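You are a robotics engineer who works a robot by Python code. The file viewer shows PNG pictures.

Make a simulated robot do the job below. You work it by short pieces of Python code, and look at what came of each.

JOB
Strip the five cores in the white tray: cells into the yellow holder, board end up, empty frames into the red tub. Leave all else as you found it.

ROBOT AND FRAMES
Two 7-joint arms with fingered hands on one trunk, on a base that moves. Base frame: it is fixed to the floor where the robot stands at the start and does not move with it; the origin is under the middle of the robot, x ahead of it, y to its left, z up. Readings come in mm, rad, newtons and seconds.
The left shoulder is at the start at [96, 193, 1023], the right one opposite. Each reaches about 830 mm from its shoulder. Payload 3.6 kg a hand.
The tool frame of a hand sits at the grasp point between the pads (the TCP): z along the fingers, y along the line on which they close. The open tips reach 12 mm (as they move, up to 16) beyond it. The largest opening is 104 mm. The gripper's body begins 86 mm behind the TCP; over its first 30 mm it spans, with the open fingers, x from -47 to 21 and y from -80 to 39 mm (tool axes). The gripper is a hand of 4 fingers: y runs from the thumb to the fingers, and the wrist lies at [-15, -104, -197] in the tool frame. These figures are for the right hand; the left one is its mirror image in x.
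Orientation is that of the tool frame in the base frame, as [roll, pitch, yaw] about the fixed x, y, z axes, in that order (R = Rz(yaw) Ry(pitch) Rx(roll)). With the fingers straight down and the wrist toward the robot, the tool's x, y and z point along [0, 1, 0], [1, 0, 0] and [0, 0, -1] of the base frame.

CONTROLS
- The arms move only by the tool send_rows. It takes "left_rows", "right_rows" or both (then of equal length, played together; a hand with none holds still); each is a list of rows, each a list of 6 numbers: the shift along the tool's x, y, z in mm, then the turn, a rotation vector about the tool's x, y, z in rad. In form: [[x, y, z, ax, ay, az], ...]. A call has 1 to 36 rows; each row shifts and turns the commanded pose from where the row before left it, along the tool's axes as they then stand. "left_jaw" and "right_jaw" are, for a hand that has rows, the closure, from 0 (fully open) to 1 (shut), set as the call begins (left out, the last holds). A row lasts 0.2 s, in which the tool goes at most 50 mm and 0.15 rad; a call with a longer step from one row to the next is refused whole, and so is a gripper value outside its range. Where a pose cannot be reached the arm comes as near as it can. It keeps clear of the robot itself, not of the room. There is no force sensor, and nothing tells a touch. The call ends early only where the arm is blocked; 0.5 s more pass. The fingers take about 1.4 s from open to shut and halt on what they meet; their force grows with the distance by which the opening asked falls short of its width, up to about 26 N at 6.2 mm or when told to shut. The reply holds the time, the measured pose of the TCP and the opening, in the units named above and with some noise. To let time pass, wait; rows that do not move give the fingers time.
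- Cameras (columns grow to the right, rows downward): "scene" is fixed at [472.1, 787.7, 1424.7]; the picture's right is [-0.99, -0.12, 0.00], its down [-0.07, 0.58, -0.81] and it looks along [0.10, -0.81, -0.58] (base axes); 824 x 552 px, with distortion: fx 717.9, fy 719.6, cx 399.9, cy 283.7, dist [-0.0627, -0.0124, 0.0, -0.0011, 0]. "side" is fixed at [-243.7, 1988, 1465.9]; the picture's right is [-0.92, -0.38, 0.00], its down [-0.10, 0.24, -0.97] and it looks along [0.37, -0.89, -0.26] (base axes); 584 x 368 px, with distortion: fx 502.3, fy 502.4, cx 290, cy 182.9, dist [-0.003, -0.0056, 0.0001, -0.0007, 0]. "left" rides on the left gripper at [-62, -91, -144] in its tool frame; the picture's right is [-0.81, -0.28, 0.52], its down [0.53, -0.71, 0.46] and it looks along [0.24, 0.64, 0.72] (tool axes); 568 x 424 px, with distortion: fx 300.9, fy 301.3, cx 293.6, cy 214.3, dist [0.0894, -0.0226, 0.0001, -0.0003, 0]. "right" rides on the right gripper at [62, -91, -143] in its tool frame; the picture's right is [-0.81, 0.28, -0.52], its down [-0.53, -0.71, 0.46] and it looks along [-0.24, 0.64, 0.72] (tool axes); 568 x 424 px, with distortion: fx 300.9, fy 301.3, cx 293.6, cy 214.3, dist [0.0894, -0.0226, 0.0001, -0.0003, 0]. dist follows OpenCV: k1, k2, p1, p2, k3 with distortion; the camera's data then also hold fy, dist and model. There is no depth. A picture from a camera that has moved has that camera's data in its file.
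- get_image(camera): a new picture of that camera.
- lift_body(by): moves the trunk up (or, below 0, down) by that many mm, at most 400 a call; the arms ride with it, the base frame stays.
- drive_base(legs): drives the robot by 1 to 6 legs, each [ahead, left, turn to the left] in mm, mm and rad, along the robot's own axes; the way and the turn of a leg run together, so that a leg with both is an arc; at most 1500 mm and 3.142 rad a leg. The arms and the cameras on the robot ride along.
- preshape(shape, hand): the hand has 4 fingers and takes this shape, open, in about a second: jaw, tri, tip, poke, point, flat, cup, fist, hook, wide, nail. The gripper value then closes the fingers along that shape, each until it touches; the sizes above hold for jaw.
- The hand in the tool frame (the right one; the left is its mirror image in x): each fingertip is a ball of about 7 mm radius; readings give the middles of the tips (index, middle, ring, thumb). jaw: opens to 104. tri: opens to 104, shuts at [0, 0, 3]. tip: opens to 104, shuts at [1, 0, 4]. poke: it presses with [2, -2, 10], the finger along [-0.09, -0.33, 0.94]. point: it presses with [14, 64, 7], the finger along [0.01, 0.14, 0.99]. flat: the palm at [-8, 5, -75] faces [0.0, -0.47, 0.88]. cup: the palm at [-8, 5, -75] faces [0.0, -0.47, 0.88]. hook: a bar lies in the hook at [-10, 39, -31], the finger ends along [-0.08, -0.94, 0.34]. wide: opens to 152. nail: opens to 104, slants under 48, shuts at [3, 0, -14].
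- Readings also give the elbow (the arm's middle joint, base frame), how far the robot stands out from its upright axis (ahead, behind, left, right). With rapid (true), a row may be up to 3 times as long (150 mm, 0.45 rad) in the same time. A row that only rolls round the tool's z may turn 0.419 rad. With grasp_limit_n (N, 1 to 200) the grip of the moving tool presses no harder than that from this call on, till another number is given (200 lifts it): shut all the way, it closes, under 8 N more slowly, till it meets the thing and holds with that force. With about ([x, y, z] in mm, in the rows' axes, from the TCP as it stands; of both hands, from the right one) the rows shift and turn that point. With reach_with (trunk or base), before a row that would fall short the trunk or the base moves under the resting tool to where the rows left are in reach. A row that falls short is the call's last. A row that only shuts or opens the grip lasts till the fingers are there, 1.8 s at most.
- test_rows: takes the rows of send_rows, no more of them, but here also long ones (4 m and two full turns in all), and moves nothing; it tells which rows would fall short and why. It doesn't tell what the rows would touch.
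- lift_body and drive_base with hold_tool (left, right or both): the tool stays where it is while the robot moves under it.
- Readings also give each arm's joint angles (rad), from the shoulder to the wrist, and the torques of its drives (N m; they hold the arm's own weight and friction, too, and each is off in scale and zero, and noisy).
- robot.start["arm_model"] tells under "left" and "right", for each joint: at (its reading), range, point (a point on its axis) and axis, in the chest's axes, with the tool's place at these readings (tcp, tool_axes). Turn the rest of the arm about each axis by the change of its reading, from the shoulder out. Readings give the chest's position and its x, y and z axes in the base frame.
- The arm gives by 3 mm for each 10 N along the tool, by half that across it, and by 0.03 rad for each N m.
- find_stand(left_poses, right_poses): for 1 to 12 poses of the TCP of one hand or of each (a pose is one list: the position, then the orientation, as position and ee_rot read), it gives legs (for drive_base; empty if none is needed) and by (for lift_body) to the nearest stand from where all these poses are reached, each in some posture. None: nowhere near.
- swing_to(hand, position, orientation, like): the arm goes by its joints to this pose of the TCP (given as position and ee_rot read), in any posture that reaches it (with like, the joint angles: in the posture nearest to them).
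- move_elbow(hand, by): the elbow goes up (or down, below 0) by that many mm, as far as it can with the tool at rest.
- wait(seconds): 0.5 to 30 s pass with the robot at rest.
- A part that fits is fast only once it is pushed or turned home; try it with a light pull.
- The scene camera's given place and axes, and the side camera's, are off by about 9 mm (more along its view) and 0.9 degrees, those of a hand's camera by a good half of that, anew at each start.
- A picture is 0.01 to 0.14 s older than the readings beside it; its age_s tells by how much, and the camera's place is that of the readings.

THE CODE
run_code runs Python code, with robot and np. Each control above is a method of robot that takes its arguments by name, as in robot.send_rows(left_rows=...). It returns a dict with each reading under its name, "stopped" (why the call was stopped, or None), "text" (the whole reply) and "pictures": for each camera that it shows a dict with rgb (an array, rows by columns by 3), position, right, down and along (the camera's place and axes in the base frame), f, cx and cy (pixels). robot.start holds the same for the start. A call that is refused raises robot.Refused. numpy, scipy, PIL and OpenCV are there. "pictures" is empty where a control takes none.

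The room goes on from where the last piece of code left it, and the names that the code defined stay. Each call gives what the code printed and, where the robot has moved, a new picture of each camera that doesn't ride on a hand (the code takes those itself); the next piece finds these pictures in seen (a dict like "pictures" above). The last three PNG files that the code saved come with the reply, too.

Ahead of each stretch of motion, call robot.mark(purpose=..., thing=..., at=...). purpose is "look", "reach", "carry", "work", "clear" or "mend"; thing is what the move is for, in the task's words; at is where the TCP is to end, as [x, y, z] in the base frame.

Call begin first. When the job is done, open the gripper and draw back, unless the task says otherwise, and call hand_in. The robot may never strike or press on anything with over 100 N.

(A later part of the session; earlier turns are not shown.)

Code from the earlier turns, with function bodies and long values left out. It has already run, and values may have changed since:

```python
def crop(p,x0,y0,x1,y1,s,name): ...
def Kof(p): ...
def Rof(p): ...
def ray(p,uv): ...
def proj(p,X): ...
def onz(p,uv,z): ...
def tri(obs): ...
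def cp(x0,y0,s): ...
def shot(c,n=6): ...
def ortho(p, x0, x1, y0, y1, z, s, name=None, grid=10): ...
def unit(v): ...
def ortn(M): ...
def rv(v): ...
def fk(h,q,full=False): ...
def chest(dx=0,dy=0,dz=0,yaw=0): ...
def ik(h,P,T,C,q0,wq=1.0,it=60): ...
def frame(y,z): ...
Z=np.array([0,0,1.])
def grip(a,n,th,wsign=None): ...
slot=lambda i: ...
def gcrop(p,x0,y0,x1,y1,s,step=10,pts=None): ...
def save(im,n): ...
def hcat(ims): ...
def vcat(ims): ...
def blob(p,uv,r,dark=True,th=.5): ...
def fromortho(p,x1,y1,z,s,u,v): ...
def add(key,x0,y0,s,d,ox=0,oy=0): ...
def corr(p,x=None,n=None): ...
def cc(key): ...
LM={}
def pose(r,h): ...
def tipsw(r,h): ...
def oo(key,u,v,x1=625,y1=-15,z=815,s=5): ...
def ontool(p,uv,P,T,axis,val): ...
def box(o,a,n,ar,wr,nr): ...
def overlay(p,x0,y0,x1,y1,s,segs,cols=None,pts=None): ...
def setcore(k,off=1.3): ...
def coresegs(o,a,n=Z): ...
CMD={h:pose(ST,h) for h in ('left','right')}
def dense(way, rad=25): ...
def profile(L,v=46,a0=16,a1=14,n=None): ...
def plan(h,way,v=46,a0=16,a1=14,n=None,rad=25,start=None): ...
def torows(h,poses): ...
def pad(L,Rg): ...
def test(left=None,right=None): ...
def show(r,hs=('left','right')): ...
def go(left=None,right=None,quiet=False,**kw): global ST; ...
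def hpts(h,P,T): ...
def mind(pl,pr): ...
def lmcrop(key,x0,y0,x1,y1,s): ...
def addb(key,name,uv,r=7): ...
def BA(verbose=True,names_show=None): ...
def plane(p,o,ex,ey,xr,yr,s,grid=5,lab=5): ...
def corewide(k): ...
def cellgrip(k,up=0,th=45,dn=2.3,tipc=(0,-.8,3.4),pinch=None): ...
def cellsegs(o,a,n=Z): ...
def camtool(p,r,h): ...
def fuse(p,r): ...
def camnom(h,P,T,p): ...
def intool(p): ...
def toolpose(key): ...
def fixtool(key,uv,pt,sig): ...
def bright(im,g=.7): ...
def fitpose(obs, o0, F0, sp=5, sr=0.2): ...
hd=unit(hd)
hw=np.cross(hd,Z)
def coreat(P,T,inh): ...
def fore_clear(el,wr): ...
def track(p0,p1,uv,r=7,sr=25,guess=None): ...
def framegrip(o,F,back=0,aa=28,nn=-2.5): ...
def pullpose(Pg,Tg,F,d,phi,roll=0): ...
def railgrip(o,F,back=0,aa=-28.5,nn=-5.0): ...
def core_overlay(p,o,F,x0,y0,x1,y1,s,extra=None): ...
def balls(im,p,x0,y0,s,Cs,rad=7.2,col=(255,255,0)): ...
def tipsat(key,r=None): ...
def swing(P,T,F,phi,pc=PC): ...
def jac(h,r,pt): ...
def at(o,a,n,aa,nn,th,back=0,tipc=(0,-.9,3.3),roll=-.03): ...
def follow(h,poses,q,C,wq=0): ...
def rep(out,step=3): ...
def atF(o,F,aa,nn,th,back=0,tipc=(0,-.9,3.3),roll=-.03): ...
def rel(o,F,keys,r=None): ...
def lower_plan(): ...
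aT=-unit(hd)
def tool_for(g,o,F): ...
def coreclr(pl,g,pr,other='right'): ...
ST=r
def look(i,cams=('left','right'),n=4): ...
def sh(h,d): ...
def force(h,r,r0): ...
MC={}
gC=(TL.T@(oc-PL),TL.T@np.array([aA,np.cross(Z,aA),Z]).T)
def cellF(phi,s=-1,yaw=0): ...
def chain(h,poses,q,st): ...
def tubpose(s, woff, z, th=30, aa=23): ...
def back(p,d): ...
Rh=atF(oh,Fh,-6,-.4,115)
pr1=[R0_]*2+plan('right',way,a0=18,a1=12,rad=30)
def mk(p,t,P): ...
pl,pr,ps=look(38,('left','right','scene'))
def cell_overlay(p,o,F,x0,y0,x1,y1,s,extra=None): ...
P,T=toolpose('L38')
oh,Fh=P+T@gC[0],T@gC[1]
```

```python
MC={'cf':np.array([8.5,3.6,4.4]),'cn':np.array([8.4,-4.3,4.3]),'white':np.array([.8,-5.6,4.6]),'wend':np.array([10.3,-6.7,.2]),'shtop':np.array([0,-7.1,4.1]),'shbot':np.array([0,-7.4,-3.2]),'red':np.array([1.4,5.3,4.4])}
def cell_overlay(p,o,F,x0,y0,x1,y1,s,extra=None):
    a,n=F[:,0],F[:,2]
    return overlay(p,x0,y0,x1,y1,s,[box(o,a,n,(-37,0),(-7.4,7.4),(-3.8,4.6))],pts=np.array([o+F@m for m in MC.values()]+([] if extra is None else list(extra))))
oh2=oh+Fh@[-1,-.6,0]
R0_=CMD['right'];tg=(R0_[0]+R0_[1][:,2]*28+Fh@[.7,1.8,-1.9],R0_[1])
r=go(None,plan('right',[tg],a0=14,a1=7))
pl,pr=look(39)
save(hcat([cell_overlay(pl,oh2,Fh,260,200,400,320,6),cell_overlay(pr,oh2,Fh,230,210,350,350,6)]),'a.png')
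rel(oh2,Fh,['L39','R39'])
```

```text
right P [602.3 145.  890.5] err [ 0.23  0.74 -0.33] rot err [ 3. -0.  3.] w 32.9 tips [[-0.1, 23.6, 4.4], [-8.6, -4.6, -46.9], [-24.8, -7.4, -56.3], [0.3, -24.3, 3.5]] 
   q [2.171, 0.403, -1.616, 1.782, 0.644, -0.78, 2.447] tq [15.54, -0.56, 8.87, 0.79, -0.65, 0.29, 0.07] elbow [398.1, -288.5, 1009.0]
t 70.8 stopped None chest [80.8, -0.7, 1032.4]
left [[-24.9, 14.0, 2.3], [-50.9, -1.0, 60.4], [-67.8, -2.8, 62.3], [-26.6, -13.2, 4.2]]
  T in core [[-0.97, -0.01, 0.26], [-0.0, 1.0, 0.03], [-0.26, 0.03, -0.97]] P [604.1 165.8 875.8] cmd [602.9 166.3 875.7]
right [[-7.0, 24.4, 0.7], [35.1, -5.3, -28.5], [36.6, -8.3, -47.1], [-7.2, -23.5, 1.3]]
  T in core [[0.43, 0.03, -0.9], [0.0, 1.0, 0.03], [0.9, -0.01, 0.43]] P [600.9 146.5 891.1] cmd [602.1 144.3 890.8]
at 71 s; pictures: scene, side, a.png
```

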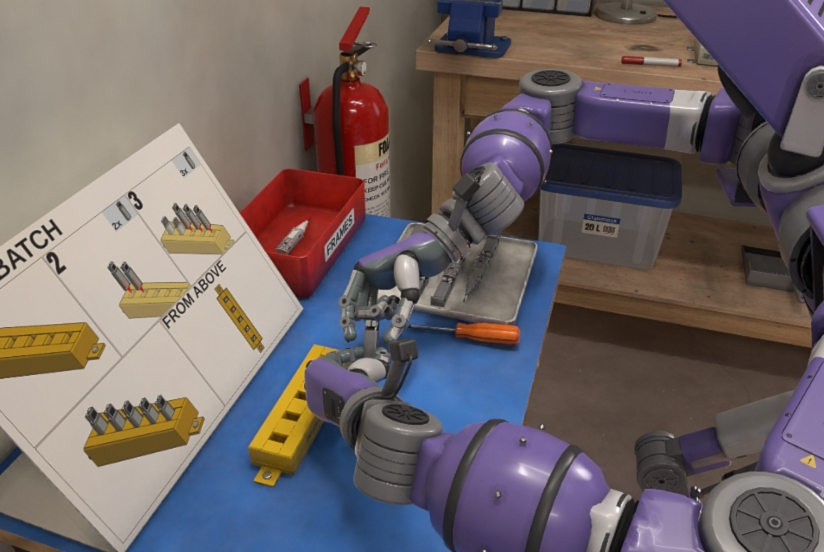

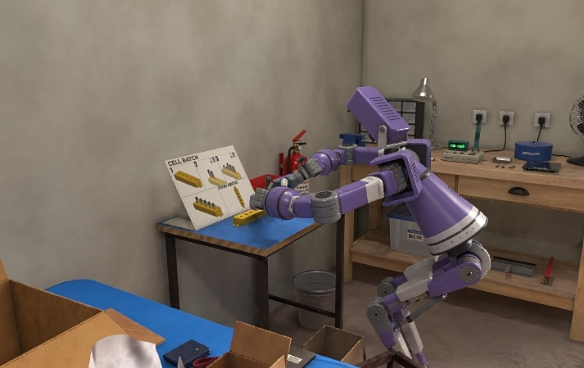

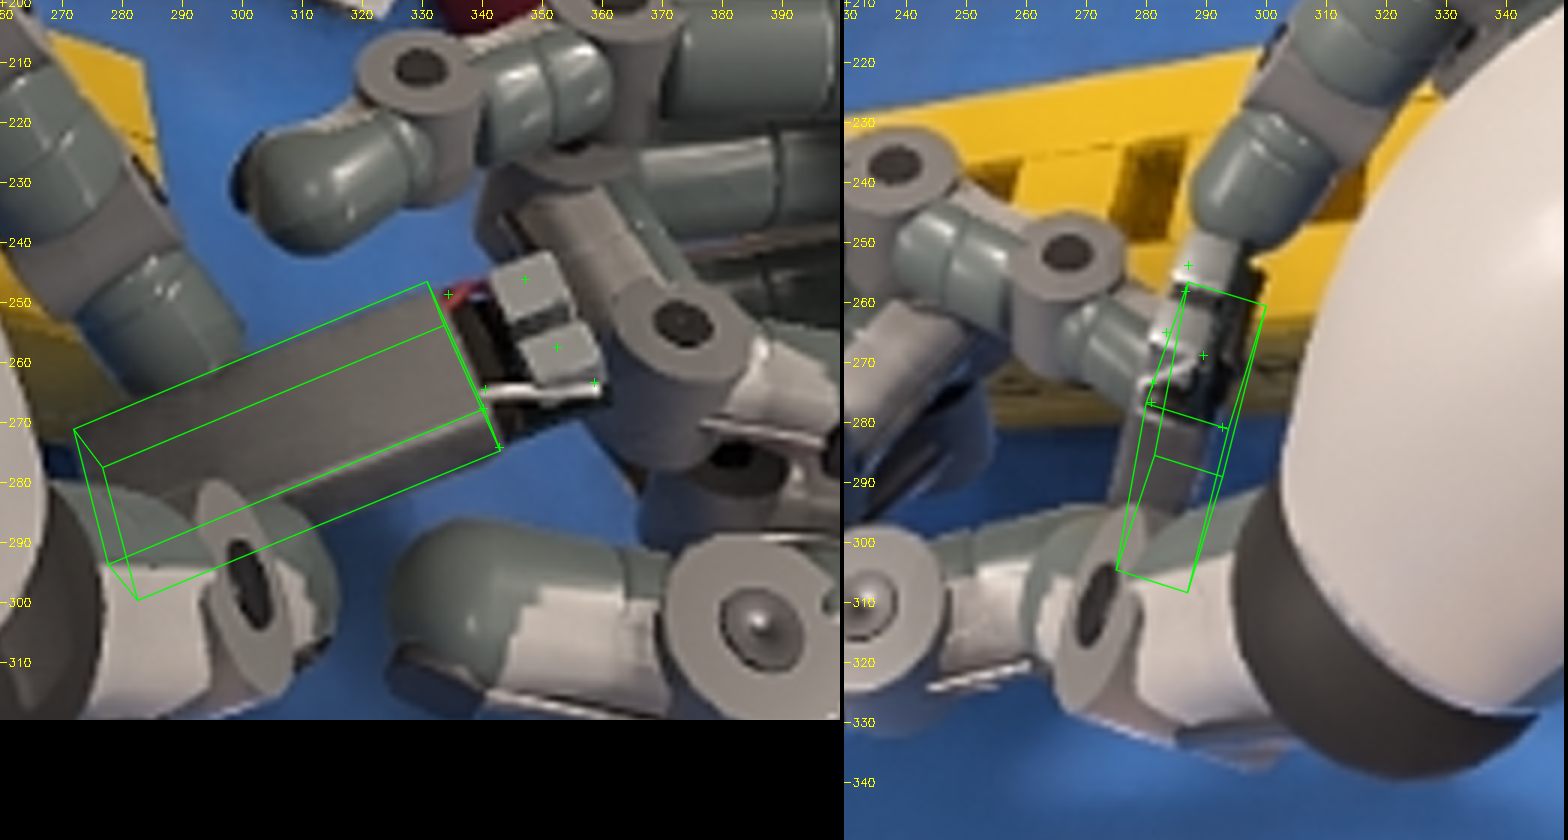

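```python
tg=sh('right',Fh@[.5,.8,.3])
r=go(None,[tg]*2,right_jaw=1.0,grasp_limit_n=12)
pl,pr=look(40)
save(hcat([cell_overlay(pl,oh2,Fh,260,200,400,320,6),cell_overlay(pr,oh2,Fh,230,210,350,350,6)]),'a.png')
rel(oh2,Fh,['L40','R40'])
```

```text
right P [601.9 144.8 890.7] err [-1.04  0.74 -0.57] rot err [ 3. -0.  3.] w 12.3 tips [[0.7, 10.7, 3.7], [-7.4, -3.3, -54.8], [-25.4, -6.8, -61.8], [-0.1, -14.8, 3.3]] 
   q [2.173, 0.401, -1.616, 1.778, 0.648, -0.778, 2.443] tq [16.46, -0.04, 8.8, 0.24, -0.64, 0.24, 0.05] elbow [396.3, -290.3, 1009.2]
t 72.9 stopped None chest [80.8, -0.8, 1032.4]
left [[-24.8, 14.1, 2.4], [-50.7, -0.9, 60.4], [-67.7, -2.7, 62.3], [-25.2, -12.4, 3.9]]
  T in core [[-0.97, -0.01, 0.26], [-0.0, 1.0, 0.03], [-0.26, 0.03, -0.97]] P [604.3 165.7 875.9] cmd [602.9 166.3 875.7]
right [[-5.1, 12.5, 1.1], [43.9, -3.2, -31.0], [42.5, -6.9, -50.2], [-5.8, -13.0, 0.5]]
  T in core [[0.43, 0.03, -0.9], [0.0, 1.0, 0.03], [0.9, -0.01, 0.43]] P [601.9 145.5 891.8] cmd [602.9 144.1 891.3]
at 73 s; pictures: scene, side, a.png
```

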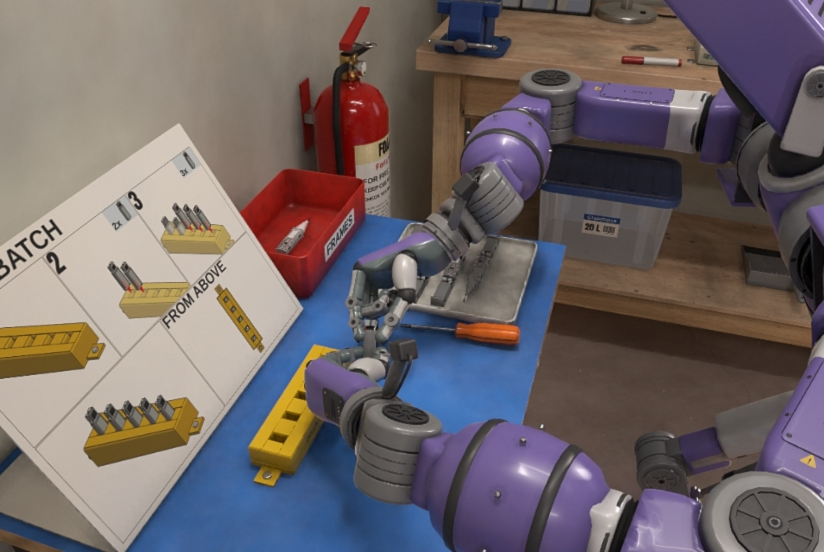

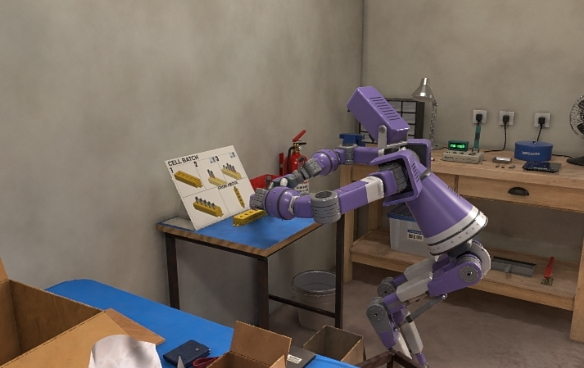

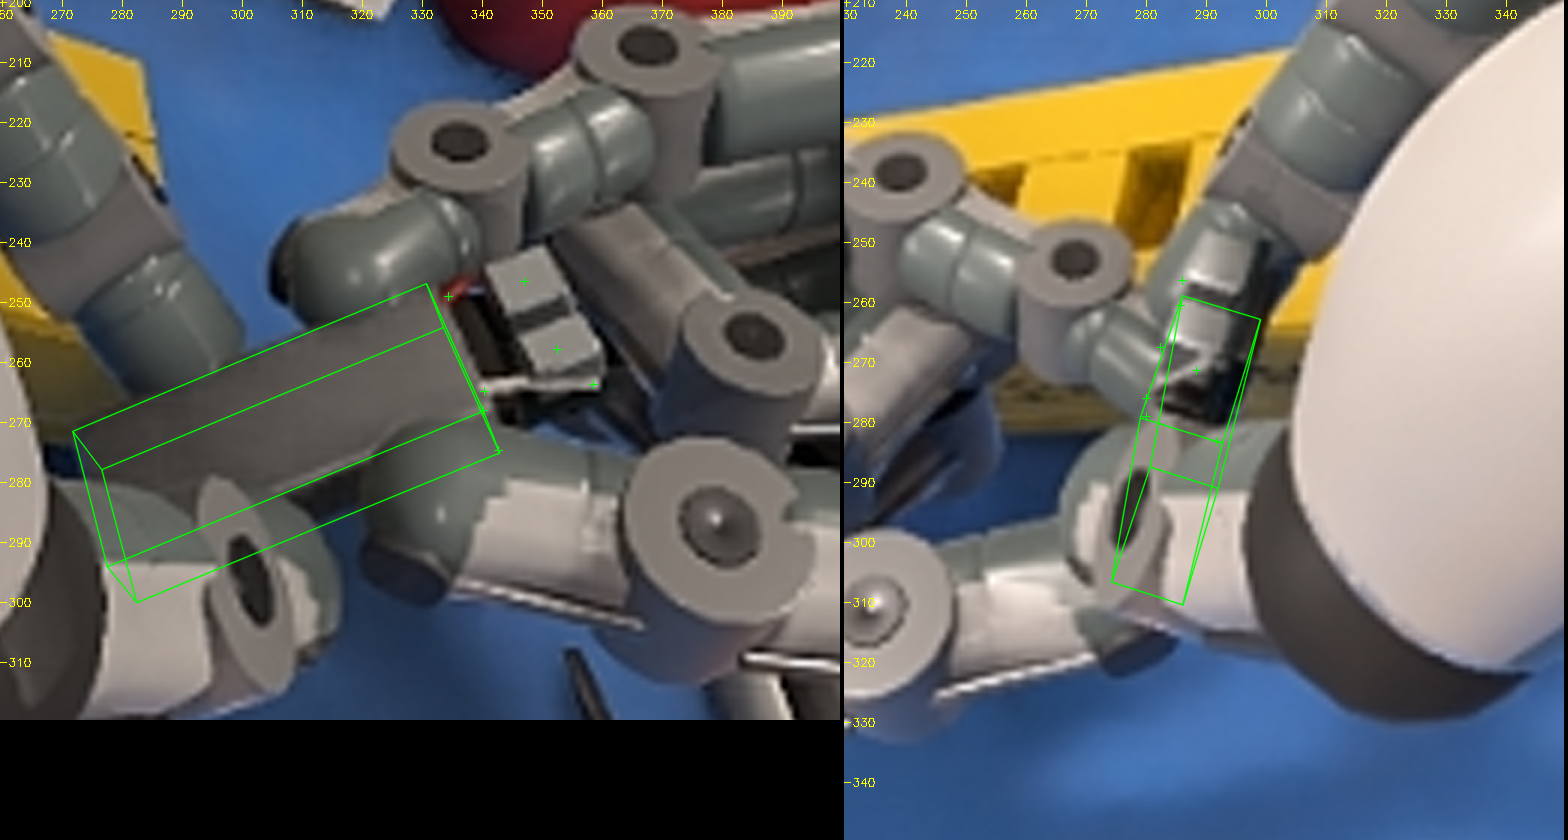

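```python
P,T=toolpose('R40');gR=(T.T@(oh2+Fh@[0,.7,-.8]-P),T.T@Fh);print(gR)
def slotpose(g,s,h,F=None):  # h: height of the cell's bottom over the holder's top
    F=cellF(90) if F is None else F
    return tool_for(g,LM[s]+Z*(37+h)-F[:,2]*.4,F)
pre=slotpose(gR,'s2',9);print(pre[0])
L0_=CMD['left'];R0_=CMD['right']
waitL=(np.array([560,280,890.]),grip(aT,Z,-15))
pl1=[L0_]*2+plan('left',[back(L0_,45),waitL],a0=18)
pr1=[R0_]*3+plan('right',[(pre[0]+[-20,-15,14],pre[1]),pre],a0=10,a1=8,n=8)
print(len(pl1),len(pr1),mind(pl1,pr1))
for P,T in pr1: print(P.round(),(P+T@(gR[0]+gR[1]@[-37,0,0])).round())
test(pl1,pr1)
```

```text
(array([ 1.15, -0.96, -2.11]), array([[ 0.43,  0.  ,  0.9 ],
       [ 0.03,  1.  , -0.01],
       [-0.9 ,  0.03,  0.43]]))
[676.86 195.04 871.94]
12 13 [-3. -3. 10. 35. 43. 51. 61. 72. 77. 75. 69. 60. 56.]
[603. 144. 891.] [601. 165. 864.]
[603. 144. 891.] [601. 165. 864.]
[603. 144. 891.] [601. 165. 864.]
[605. 146. 891.] [603. 165. 863.]
[610. 149. 891.] [608. 167. 861.]
[616. 153. 890.] [614. 169. 859.]
[625. 159. 889.] [624. 172. 857.]
[636. 166. 888.] [634. 175. 855.]
[645. 172. 887.] [643. 177. 853.]
[652. 177. 886.] [651. 179. 852.]
[662. 184. 882.] [661. 184. 847.]
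[672. 191. 875.] [671. 192. 841.]
[677. 195. 872.] [676. 195. 837.]
13 rows: every row is in reach
left fingertips at the last pose, as now bent (base frame): [[570.0, 276.0, 886.0], [562.0, 303.0, 945.0], [563.0, 321.0, 947.0], [544.0, 281.0, 888.0]]
right fingertips at the last pose, as now bent (base frame): [[688.0, 197.0, 868.0], [667.0, 167.0, 917.0], [661.0, 149.0, 917.0], [662.0, 200.0, 868.0]]
at 73 s; pictures: scene, side
```

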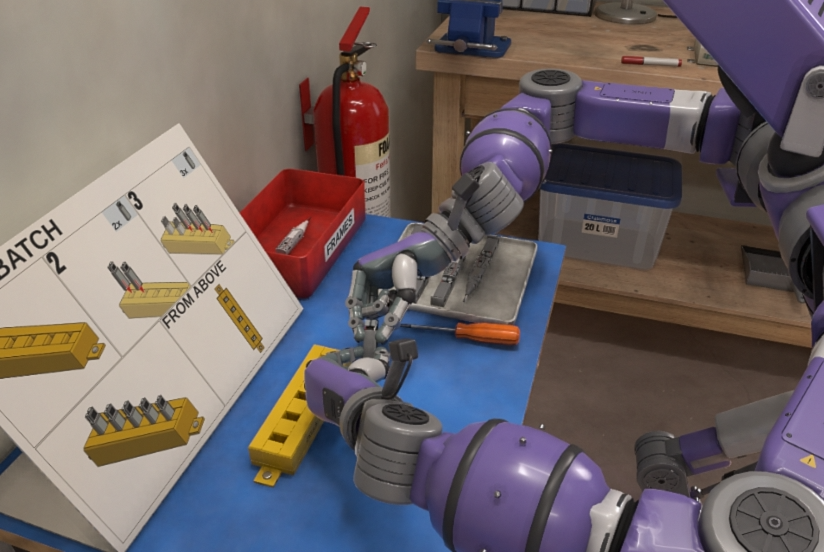

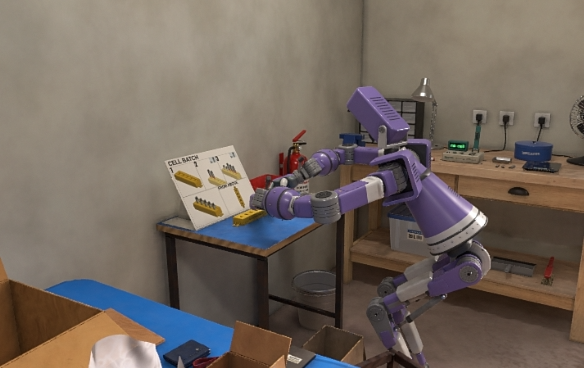

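```python
mk('carry','first cell, into the yellow holder, board end up',slotpose(gR,'s2',-20)[0])
r=go([L0_]+pl1,[R0_]+pr1,left_jaw=.68)
pl,pr,ps=look(41,('left','right','scene'))
P,T=toolpose('R41');oc,Fc=P+T@gR[0],T@gR[1]
def slotbox(s): return [LM[s]+unit(hd)*i*6.75+unit(hw)*j*10 for i in(-1,1) for j in(-1,1)]
def around(p,X,r): 
    u,v=proj(p,X)[0];return int(u-r),int(v-r),int(u+r),int(v+r)
X=LM['s2']+Z*25
save(hcat([cell_overlay(pl,oc,Fc,*around(pl,X,45),9,slotbox('s2')),cell_overlay(ps,oc,Fc,*around(ps,X,40),10,slotbox('s2'))]),'a.png')
save(hcat([gcrop(pl,*around(pl,X,45),9),gcrop(ps,*around(ps,X,40),10)]),'b.png')
save(cell_overlay(pr,oc,Fc,230,210,350,350,6,slotbox('s2')),'c.png')
```

```text
left P [560.2 277.9 890.5] err [ 0.2 -2.1  0.5] rot err [ 0. -3. -5.] w 33.7 tips [[0.0, 24.3, 4.1], [7.8, -3.6, -48.0], [24.7, -6.3, -54.5], [0.2, -25.2, 2.7]] 
   q [2.272, 1.29, -1.484, 1.826, 1.6, -1.019, 0.454] tq [9.83, -1.19, 6.47, -0.3, 0.17, 0.67, 0.11] elbow [208.4, 483.3, 1034.0]
right P [675.6 194.9 871.2] err [-1.26 -0.14 -0.74] rot err [8. 4. 3.] w 12.3 tips [[0.7, 10.7, 3.7], [-8.4, -2.2, -57.0], [-25.6, -3.9, -65.1], [-0.1, -14.8, 3.3]] 
   q [2.292, -0.112, -1.658, 1.019, 1.056, -1.023, 1.653] tq [17.66, 0.6, 6.22, -0.76, -0.57, 0.47, 0.11] elbow [401.2, -127.5, 1046.4]
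t 77.2 stopped None chest [80.0, -1.2, 1037.4]
at 77 s; pictures: scene, side, a.png, b.png, c.png
```

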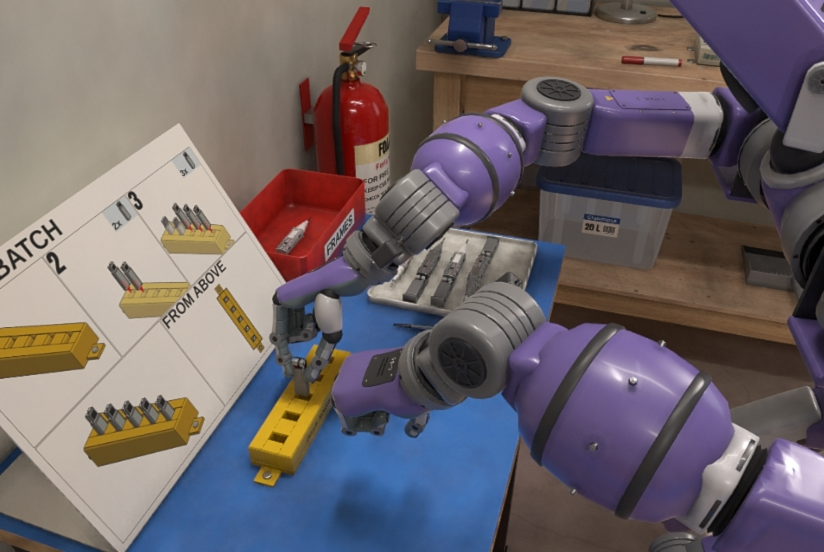

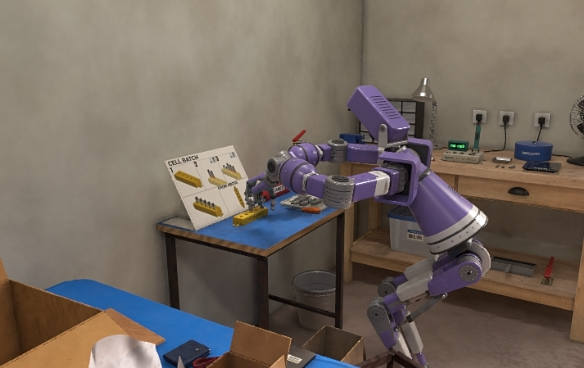

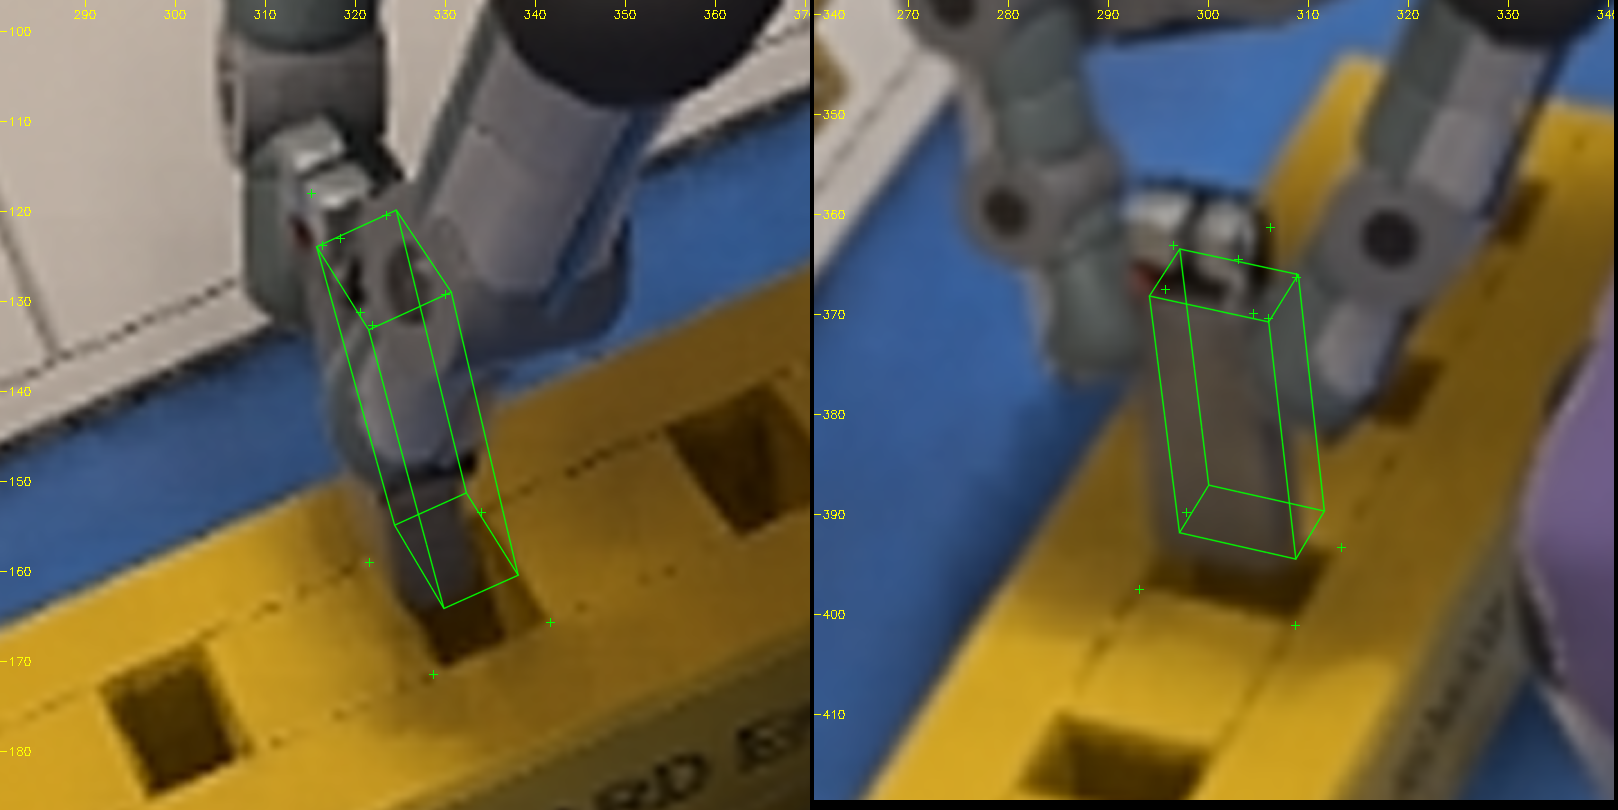

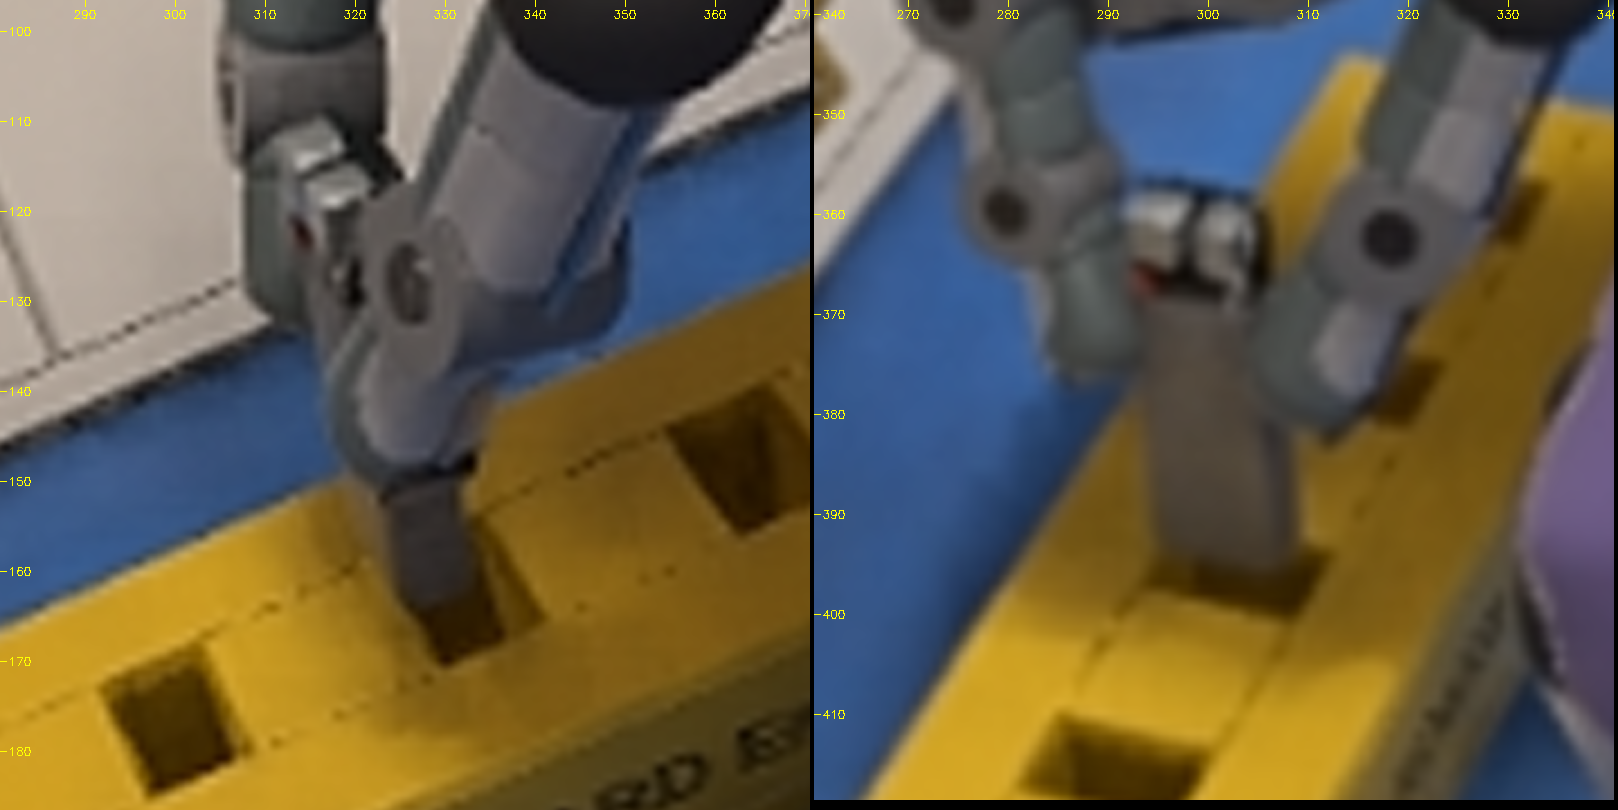

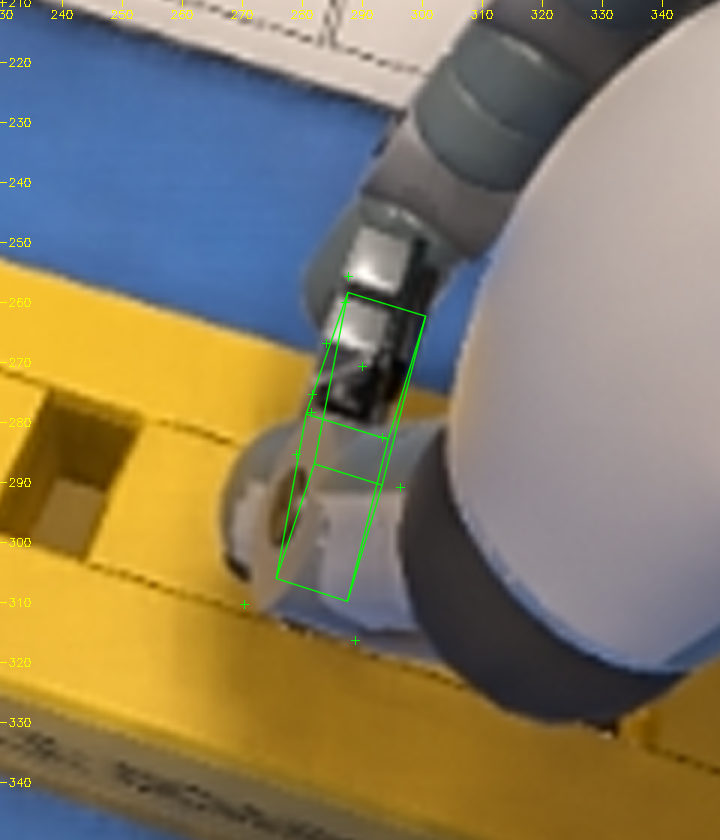

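```python
MC.update(bnt=np.array([-37,-7.3,4.3]),bnb=np.array([-37,-7.3,-3.6]),bft=np.array([-37,7.2,4.4]))
obs=[(pl,MC['bnt'],(326.5,165)),(pl,MC['bnb'],(334,161.8)),(pl,MC['red'],(314,122.3)),
(ps,MC['bft'],(295,393.5)),(ps,MC['bnt'],(307.3,396)),(ps,MC['red'],(293.6,366.5)),(ps,MC['white'],(302.8,368)),(ps,MC['cf'],(295.3,362.7)),(ps,MC['cn'],(301.7,364)),
(pr,MC['cf'],(288,254.5)),(pr,MC['cn'],(284.5,265))]
obs=[(p,m,np.array(u)) for p,m,u in obs]
o41,F41=fitpose(obs,oc,Fc,3,.1)
HF=np.array([unit(hw),unit(hd),Z]).T
def slotrel(o,F,s):
    print('shoulder',(o+F@[0,0,.4]-LM[s])@HF,'bottom',(o+F@[-37,0,.4]-LM[s])@HF,'axes a,w,n',(HF.T@F).T.round(3).tolist())
slotrel(o41,F41,'s2');slotrel(oc,Fc,'s2');rel(o41,F41,['R41'])
save(hcat([cell_overlay(pl,o41,F41,*around(pl,X,45),9,slotbox('s2')),cell_overlay(ps,o41,F41,*around(ps,X,40),10,slotbox('s2'))]),'a.png')
```

```text
res px [-0.4 -0.4 -0.1 -0.3  0.9  0.7  0.4  0.1 -0.2 -0.3  0.9  0.8  0.6  1.4  0.2 -0.2  0.3 -0.3 -0.1 -1.   0.3 -0.4] sd [0.2  0.14 0.24] [0.42 0.41 1.38]
shoulder [-0.78  0.2  45.04] bottom [-1.44  3.51  8.2 ] axes a,w,n [[0.018, -0.09, 0.996], [0.999, 0.042, -0.014], [-0.041, 0.995, 0.09]]
shoulder [-1.9  -0.6  44.69] bottom [-1.96 -0.48  7.69] axes a,w,n [[0.001, -0.003, 1.0], [1.0, 0.003, -0.001], [-0.003, 1.0, 0.003]]
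right [[-5.4, 10.8, 0.2], [47.8, -5.8, -28.6], [49.3, -8.5, -47.4], [-6.4, -14.7, 0.6]]
  T in core [[0.35, 0.04, -0.94], [0.03, 1.0, 0.06], [0.94, -0.05, 0.34]] P [674.9 194.8 870.6] cmd [676.9 195.  871.9]
at 77 s; pictures: a.png
```

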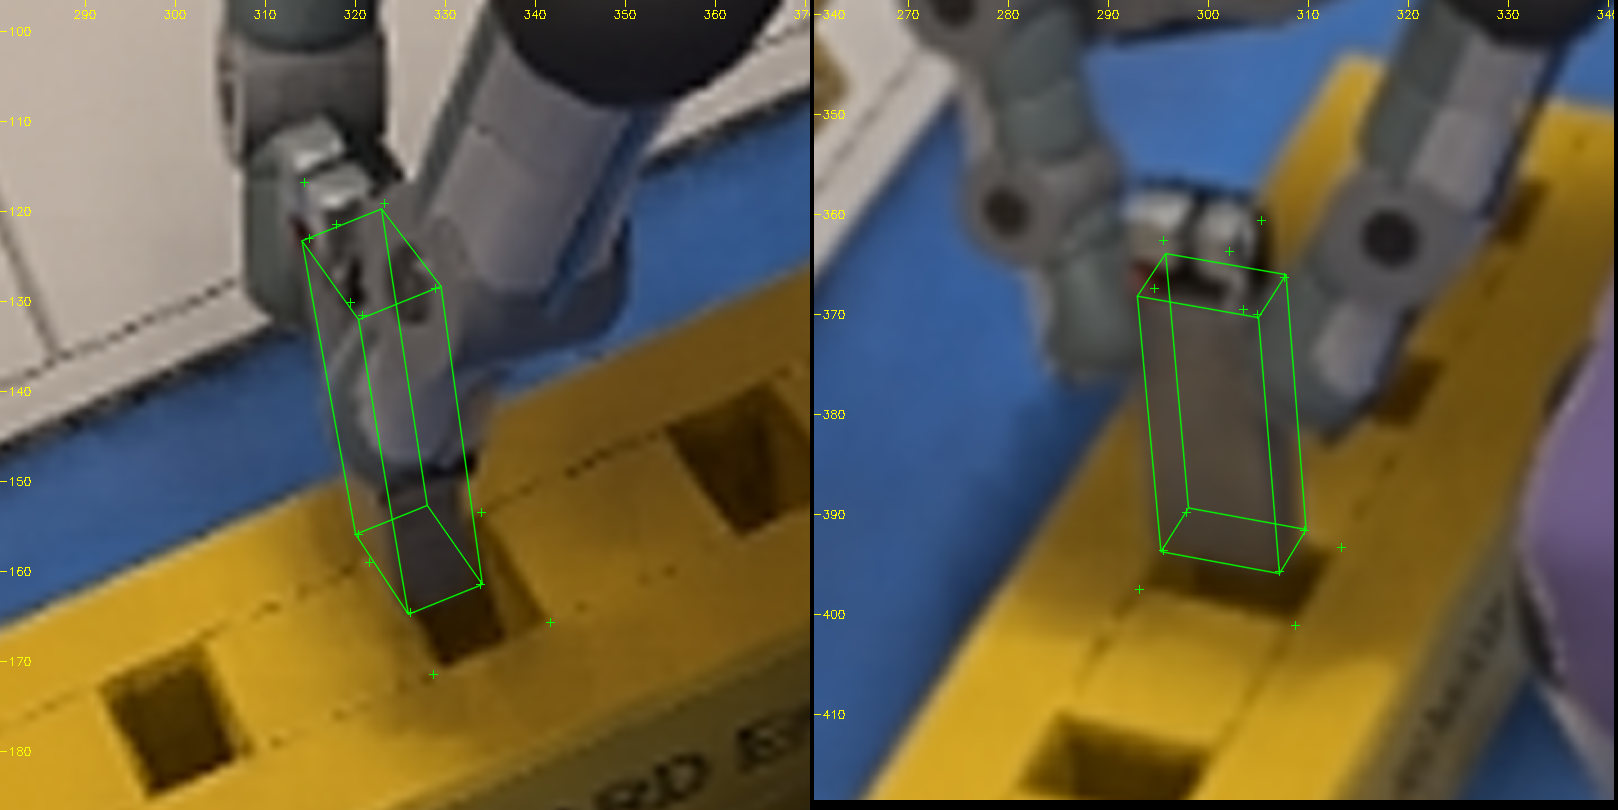

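```python
def gfrom(h,o,F): P,T=CMD[h];return (T.T@(o-P),T.T@F)
gR=gfrom('right',o41,F41)
tg=slotpose(gR,'s2',3)
r=go(None,plan('right',[tg],a0=14,a1=12))
pl,ps=look(42,('left','scene'))
P,T=CMD['right'];oc,Fc=P+T@gR[0],T@gR[1]
save(hcat([cell_overlay(pl,oc,Fc,*around(pl,X,45),9,slotbox('s2')),cell_overlay(ps,oc,Fc,*around(ps,X,40),10,slotbox('s2'))]),'a.png')
save(hcat([gcrop(pl,*around(pl,X,45),9),gcrop(ps,*around(ps,X,40),10)]),'b.png')
```

```text
right P [677.8 197.1 865.2] err [ 0.25  2.58 -1.8 ] rot err [-1.  1.  2.] w 12.3 tips [[0.7, 10.7, 3.7], [-8.4, -2.2, -57.0], [-25.6, -3.9, -65.1], [-0.1, -14.8, 3.3]] 
   q [2.309, -0.194, -1.663, 0.922, 1.052, -1.117, 1.611] tq [18.29, 0.18, 5.69, -0.75, -0.65, 0.22, 0.12] elbow [397.0, -105.2, 1045.9]
t 78.2 stopped None chest [80.7, 0.3, 1031.4]
at 78 s; pictures: scene, side, a.png, b.png
```

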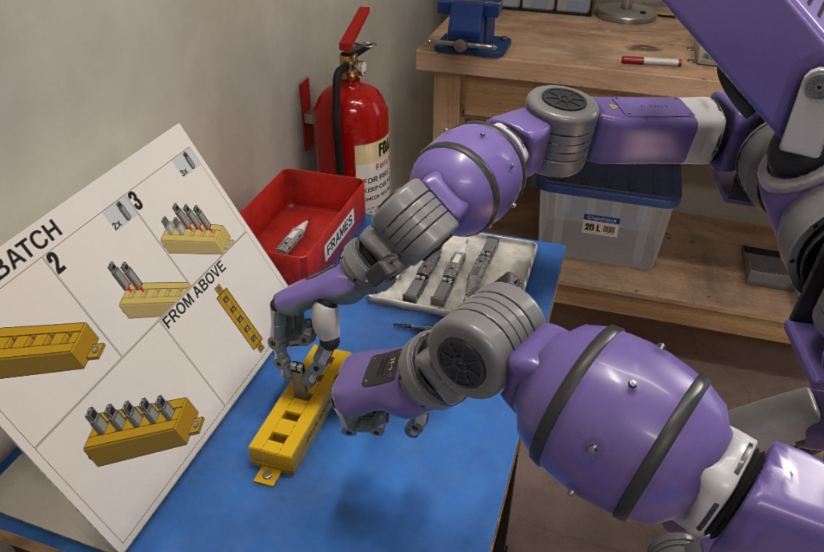

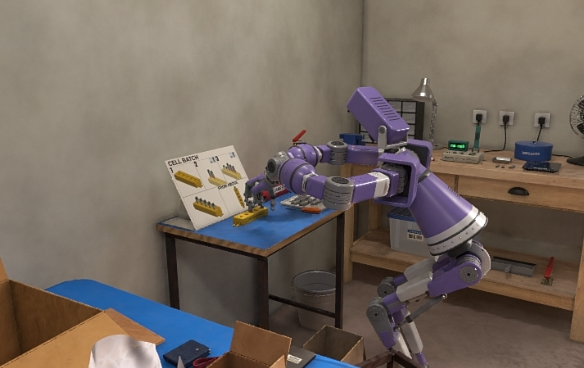

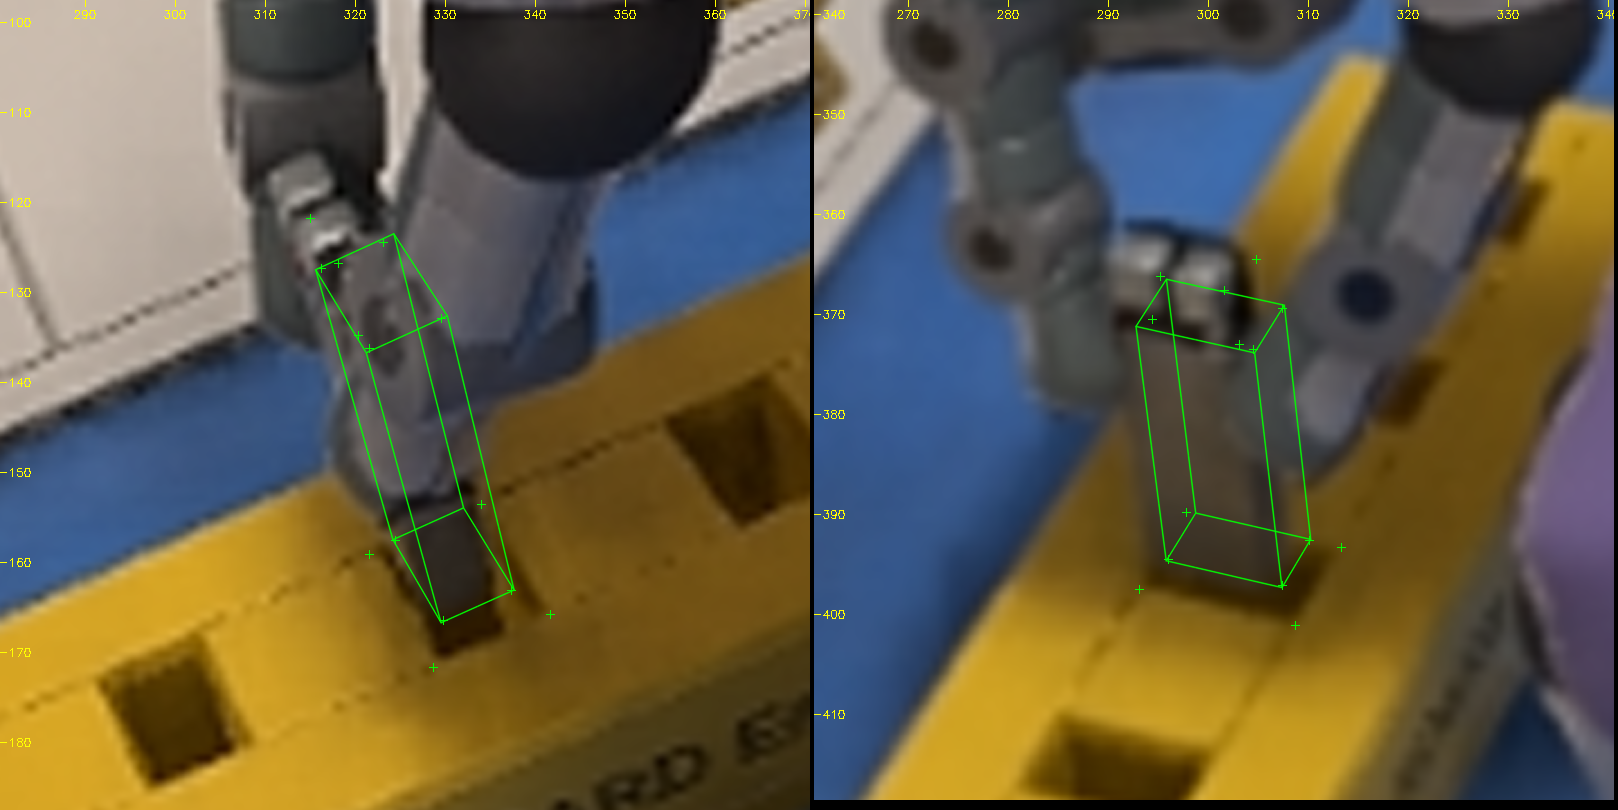

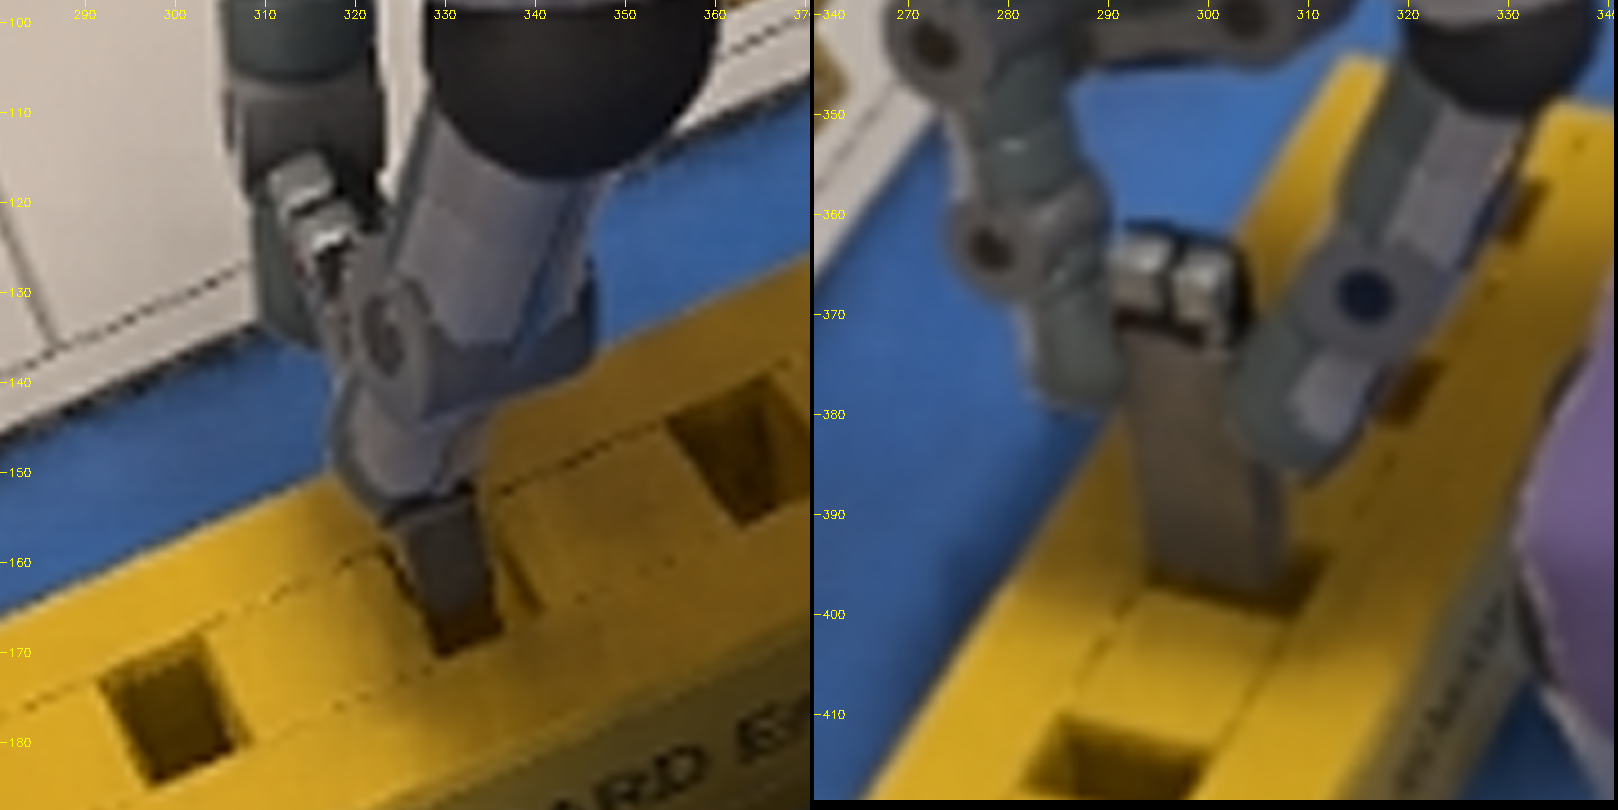

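```python
d0=-1.7*unit(hw)-.7*unit(hd)
R0_=CMD['right'];rows=[(R0_[0]+d0-Z*z,R0_[1]) for z in (.5,4,11,18,22)]
r0=ST
r=go(None,rows)
print(force('right',r,r0))
pl,ps=look(43,('left','scene'))
save(hcat([gcrop(pl,*around(pl,X,45),9),gcrop(ps,*around(ps,X,40),10)]),'b.png')
```

```text
right P [675.6 194.1 845.1] err [-0.15 -0.03  0.1 ] rot err [ 1. -0. -0.] w 12.3 tips [[0.7, 10.7, 3.7], [-8.4, -2.2, -57.0], [-25.6, -3.9, -65.1], [-0.1, -14.8, 3.3]] 
   q [2.272, -0.185, -1.679, 0.948, 1.012, -1.101, 1.649] tq [17.42, 0.49, 5.96, -0.13, -0.51, 0.33, 0.1] elbow [396.6, -107.3, 1034.9]
t 79.6 stopped None chest [80.6, 0.3, 1031.4]
[1.18 0.58 0.66]
at 80 s; pictures: scene, side, b.png
```

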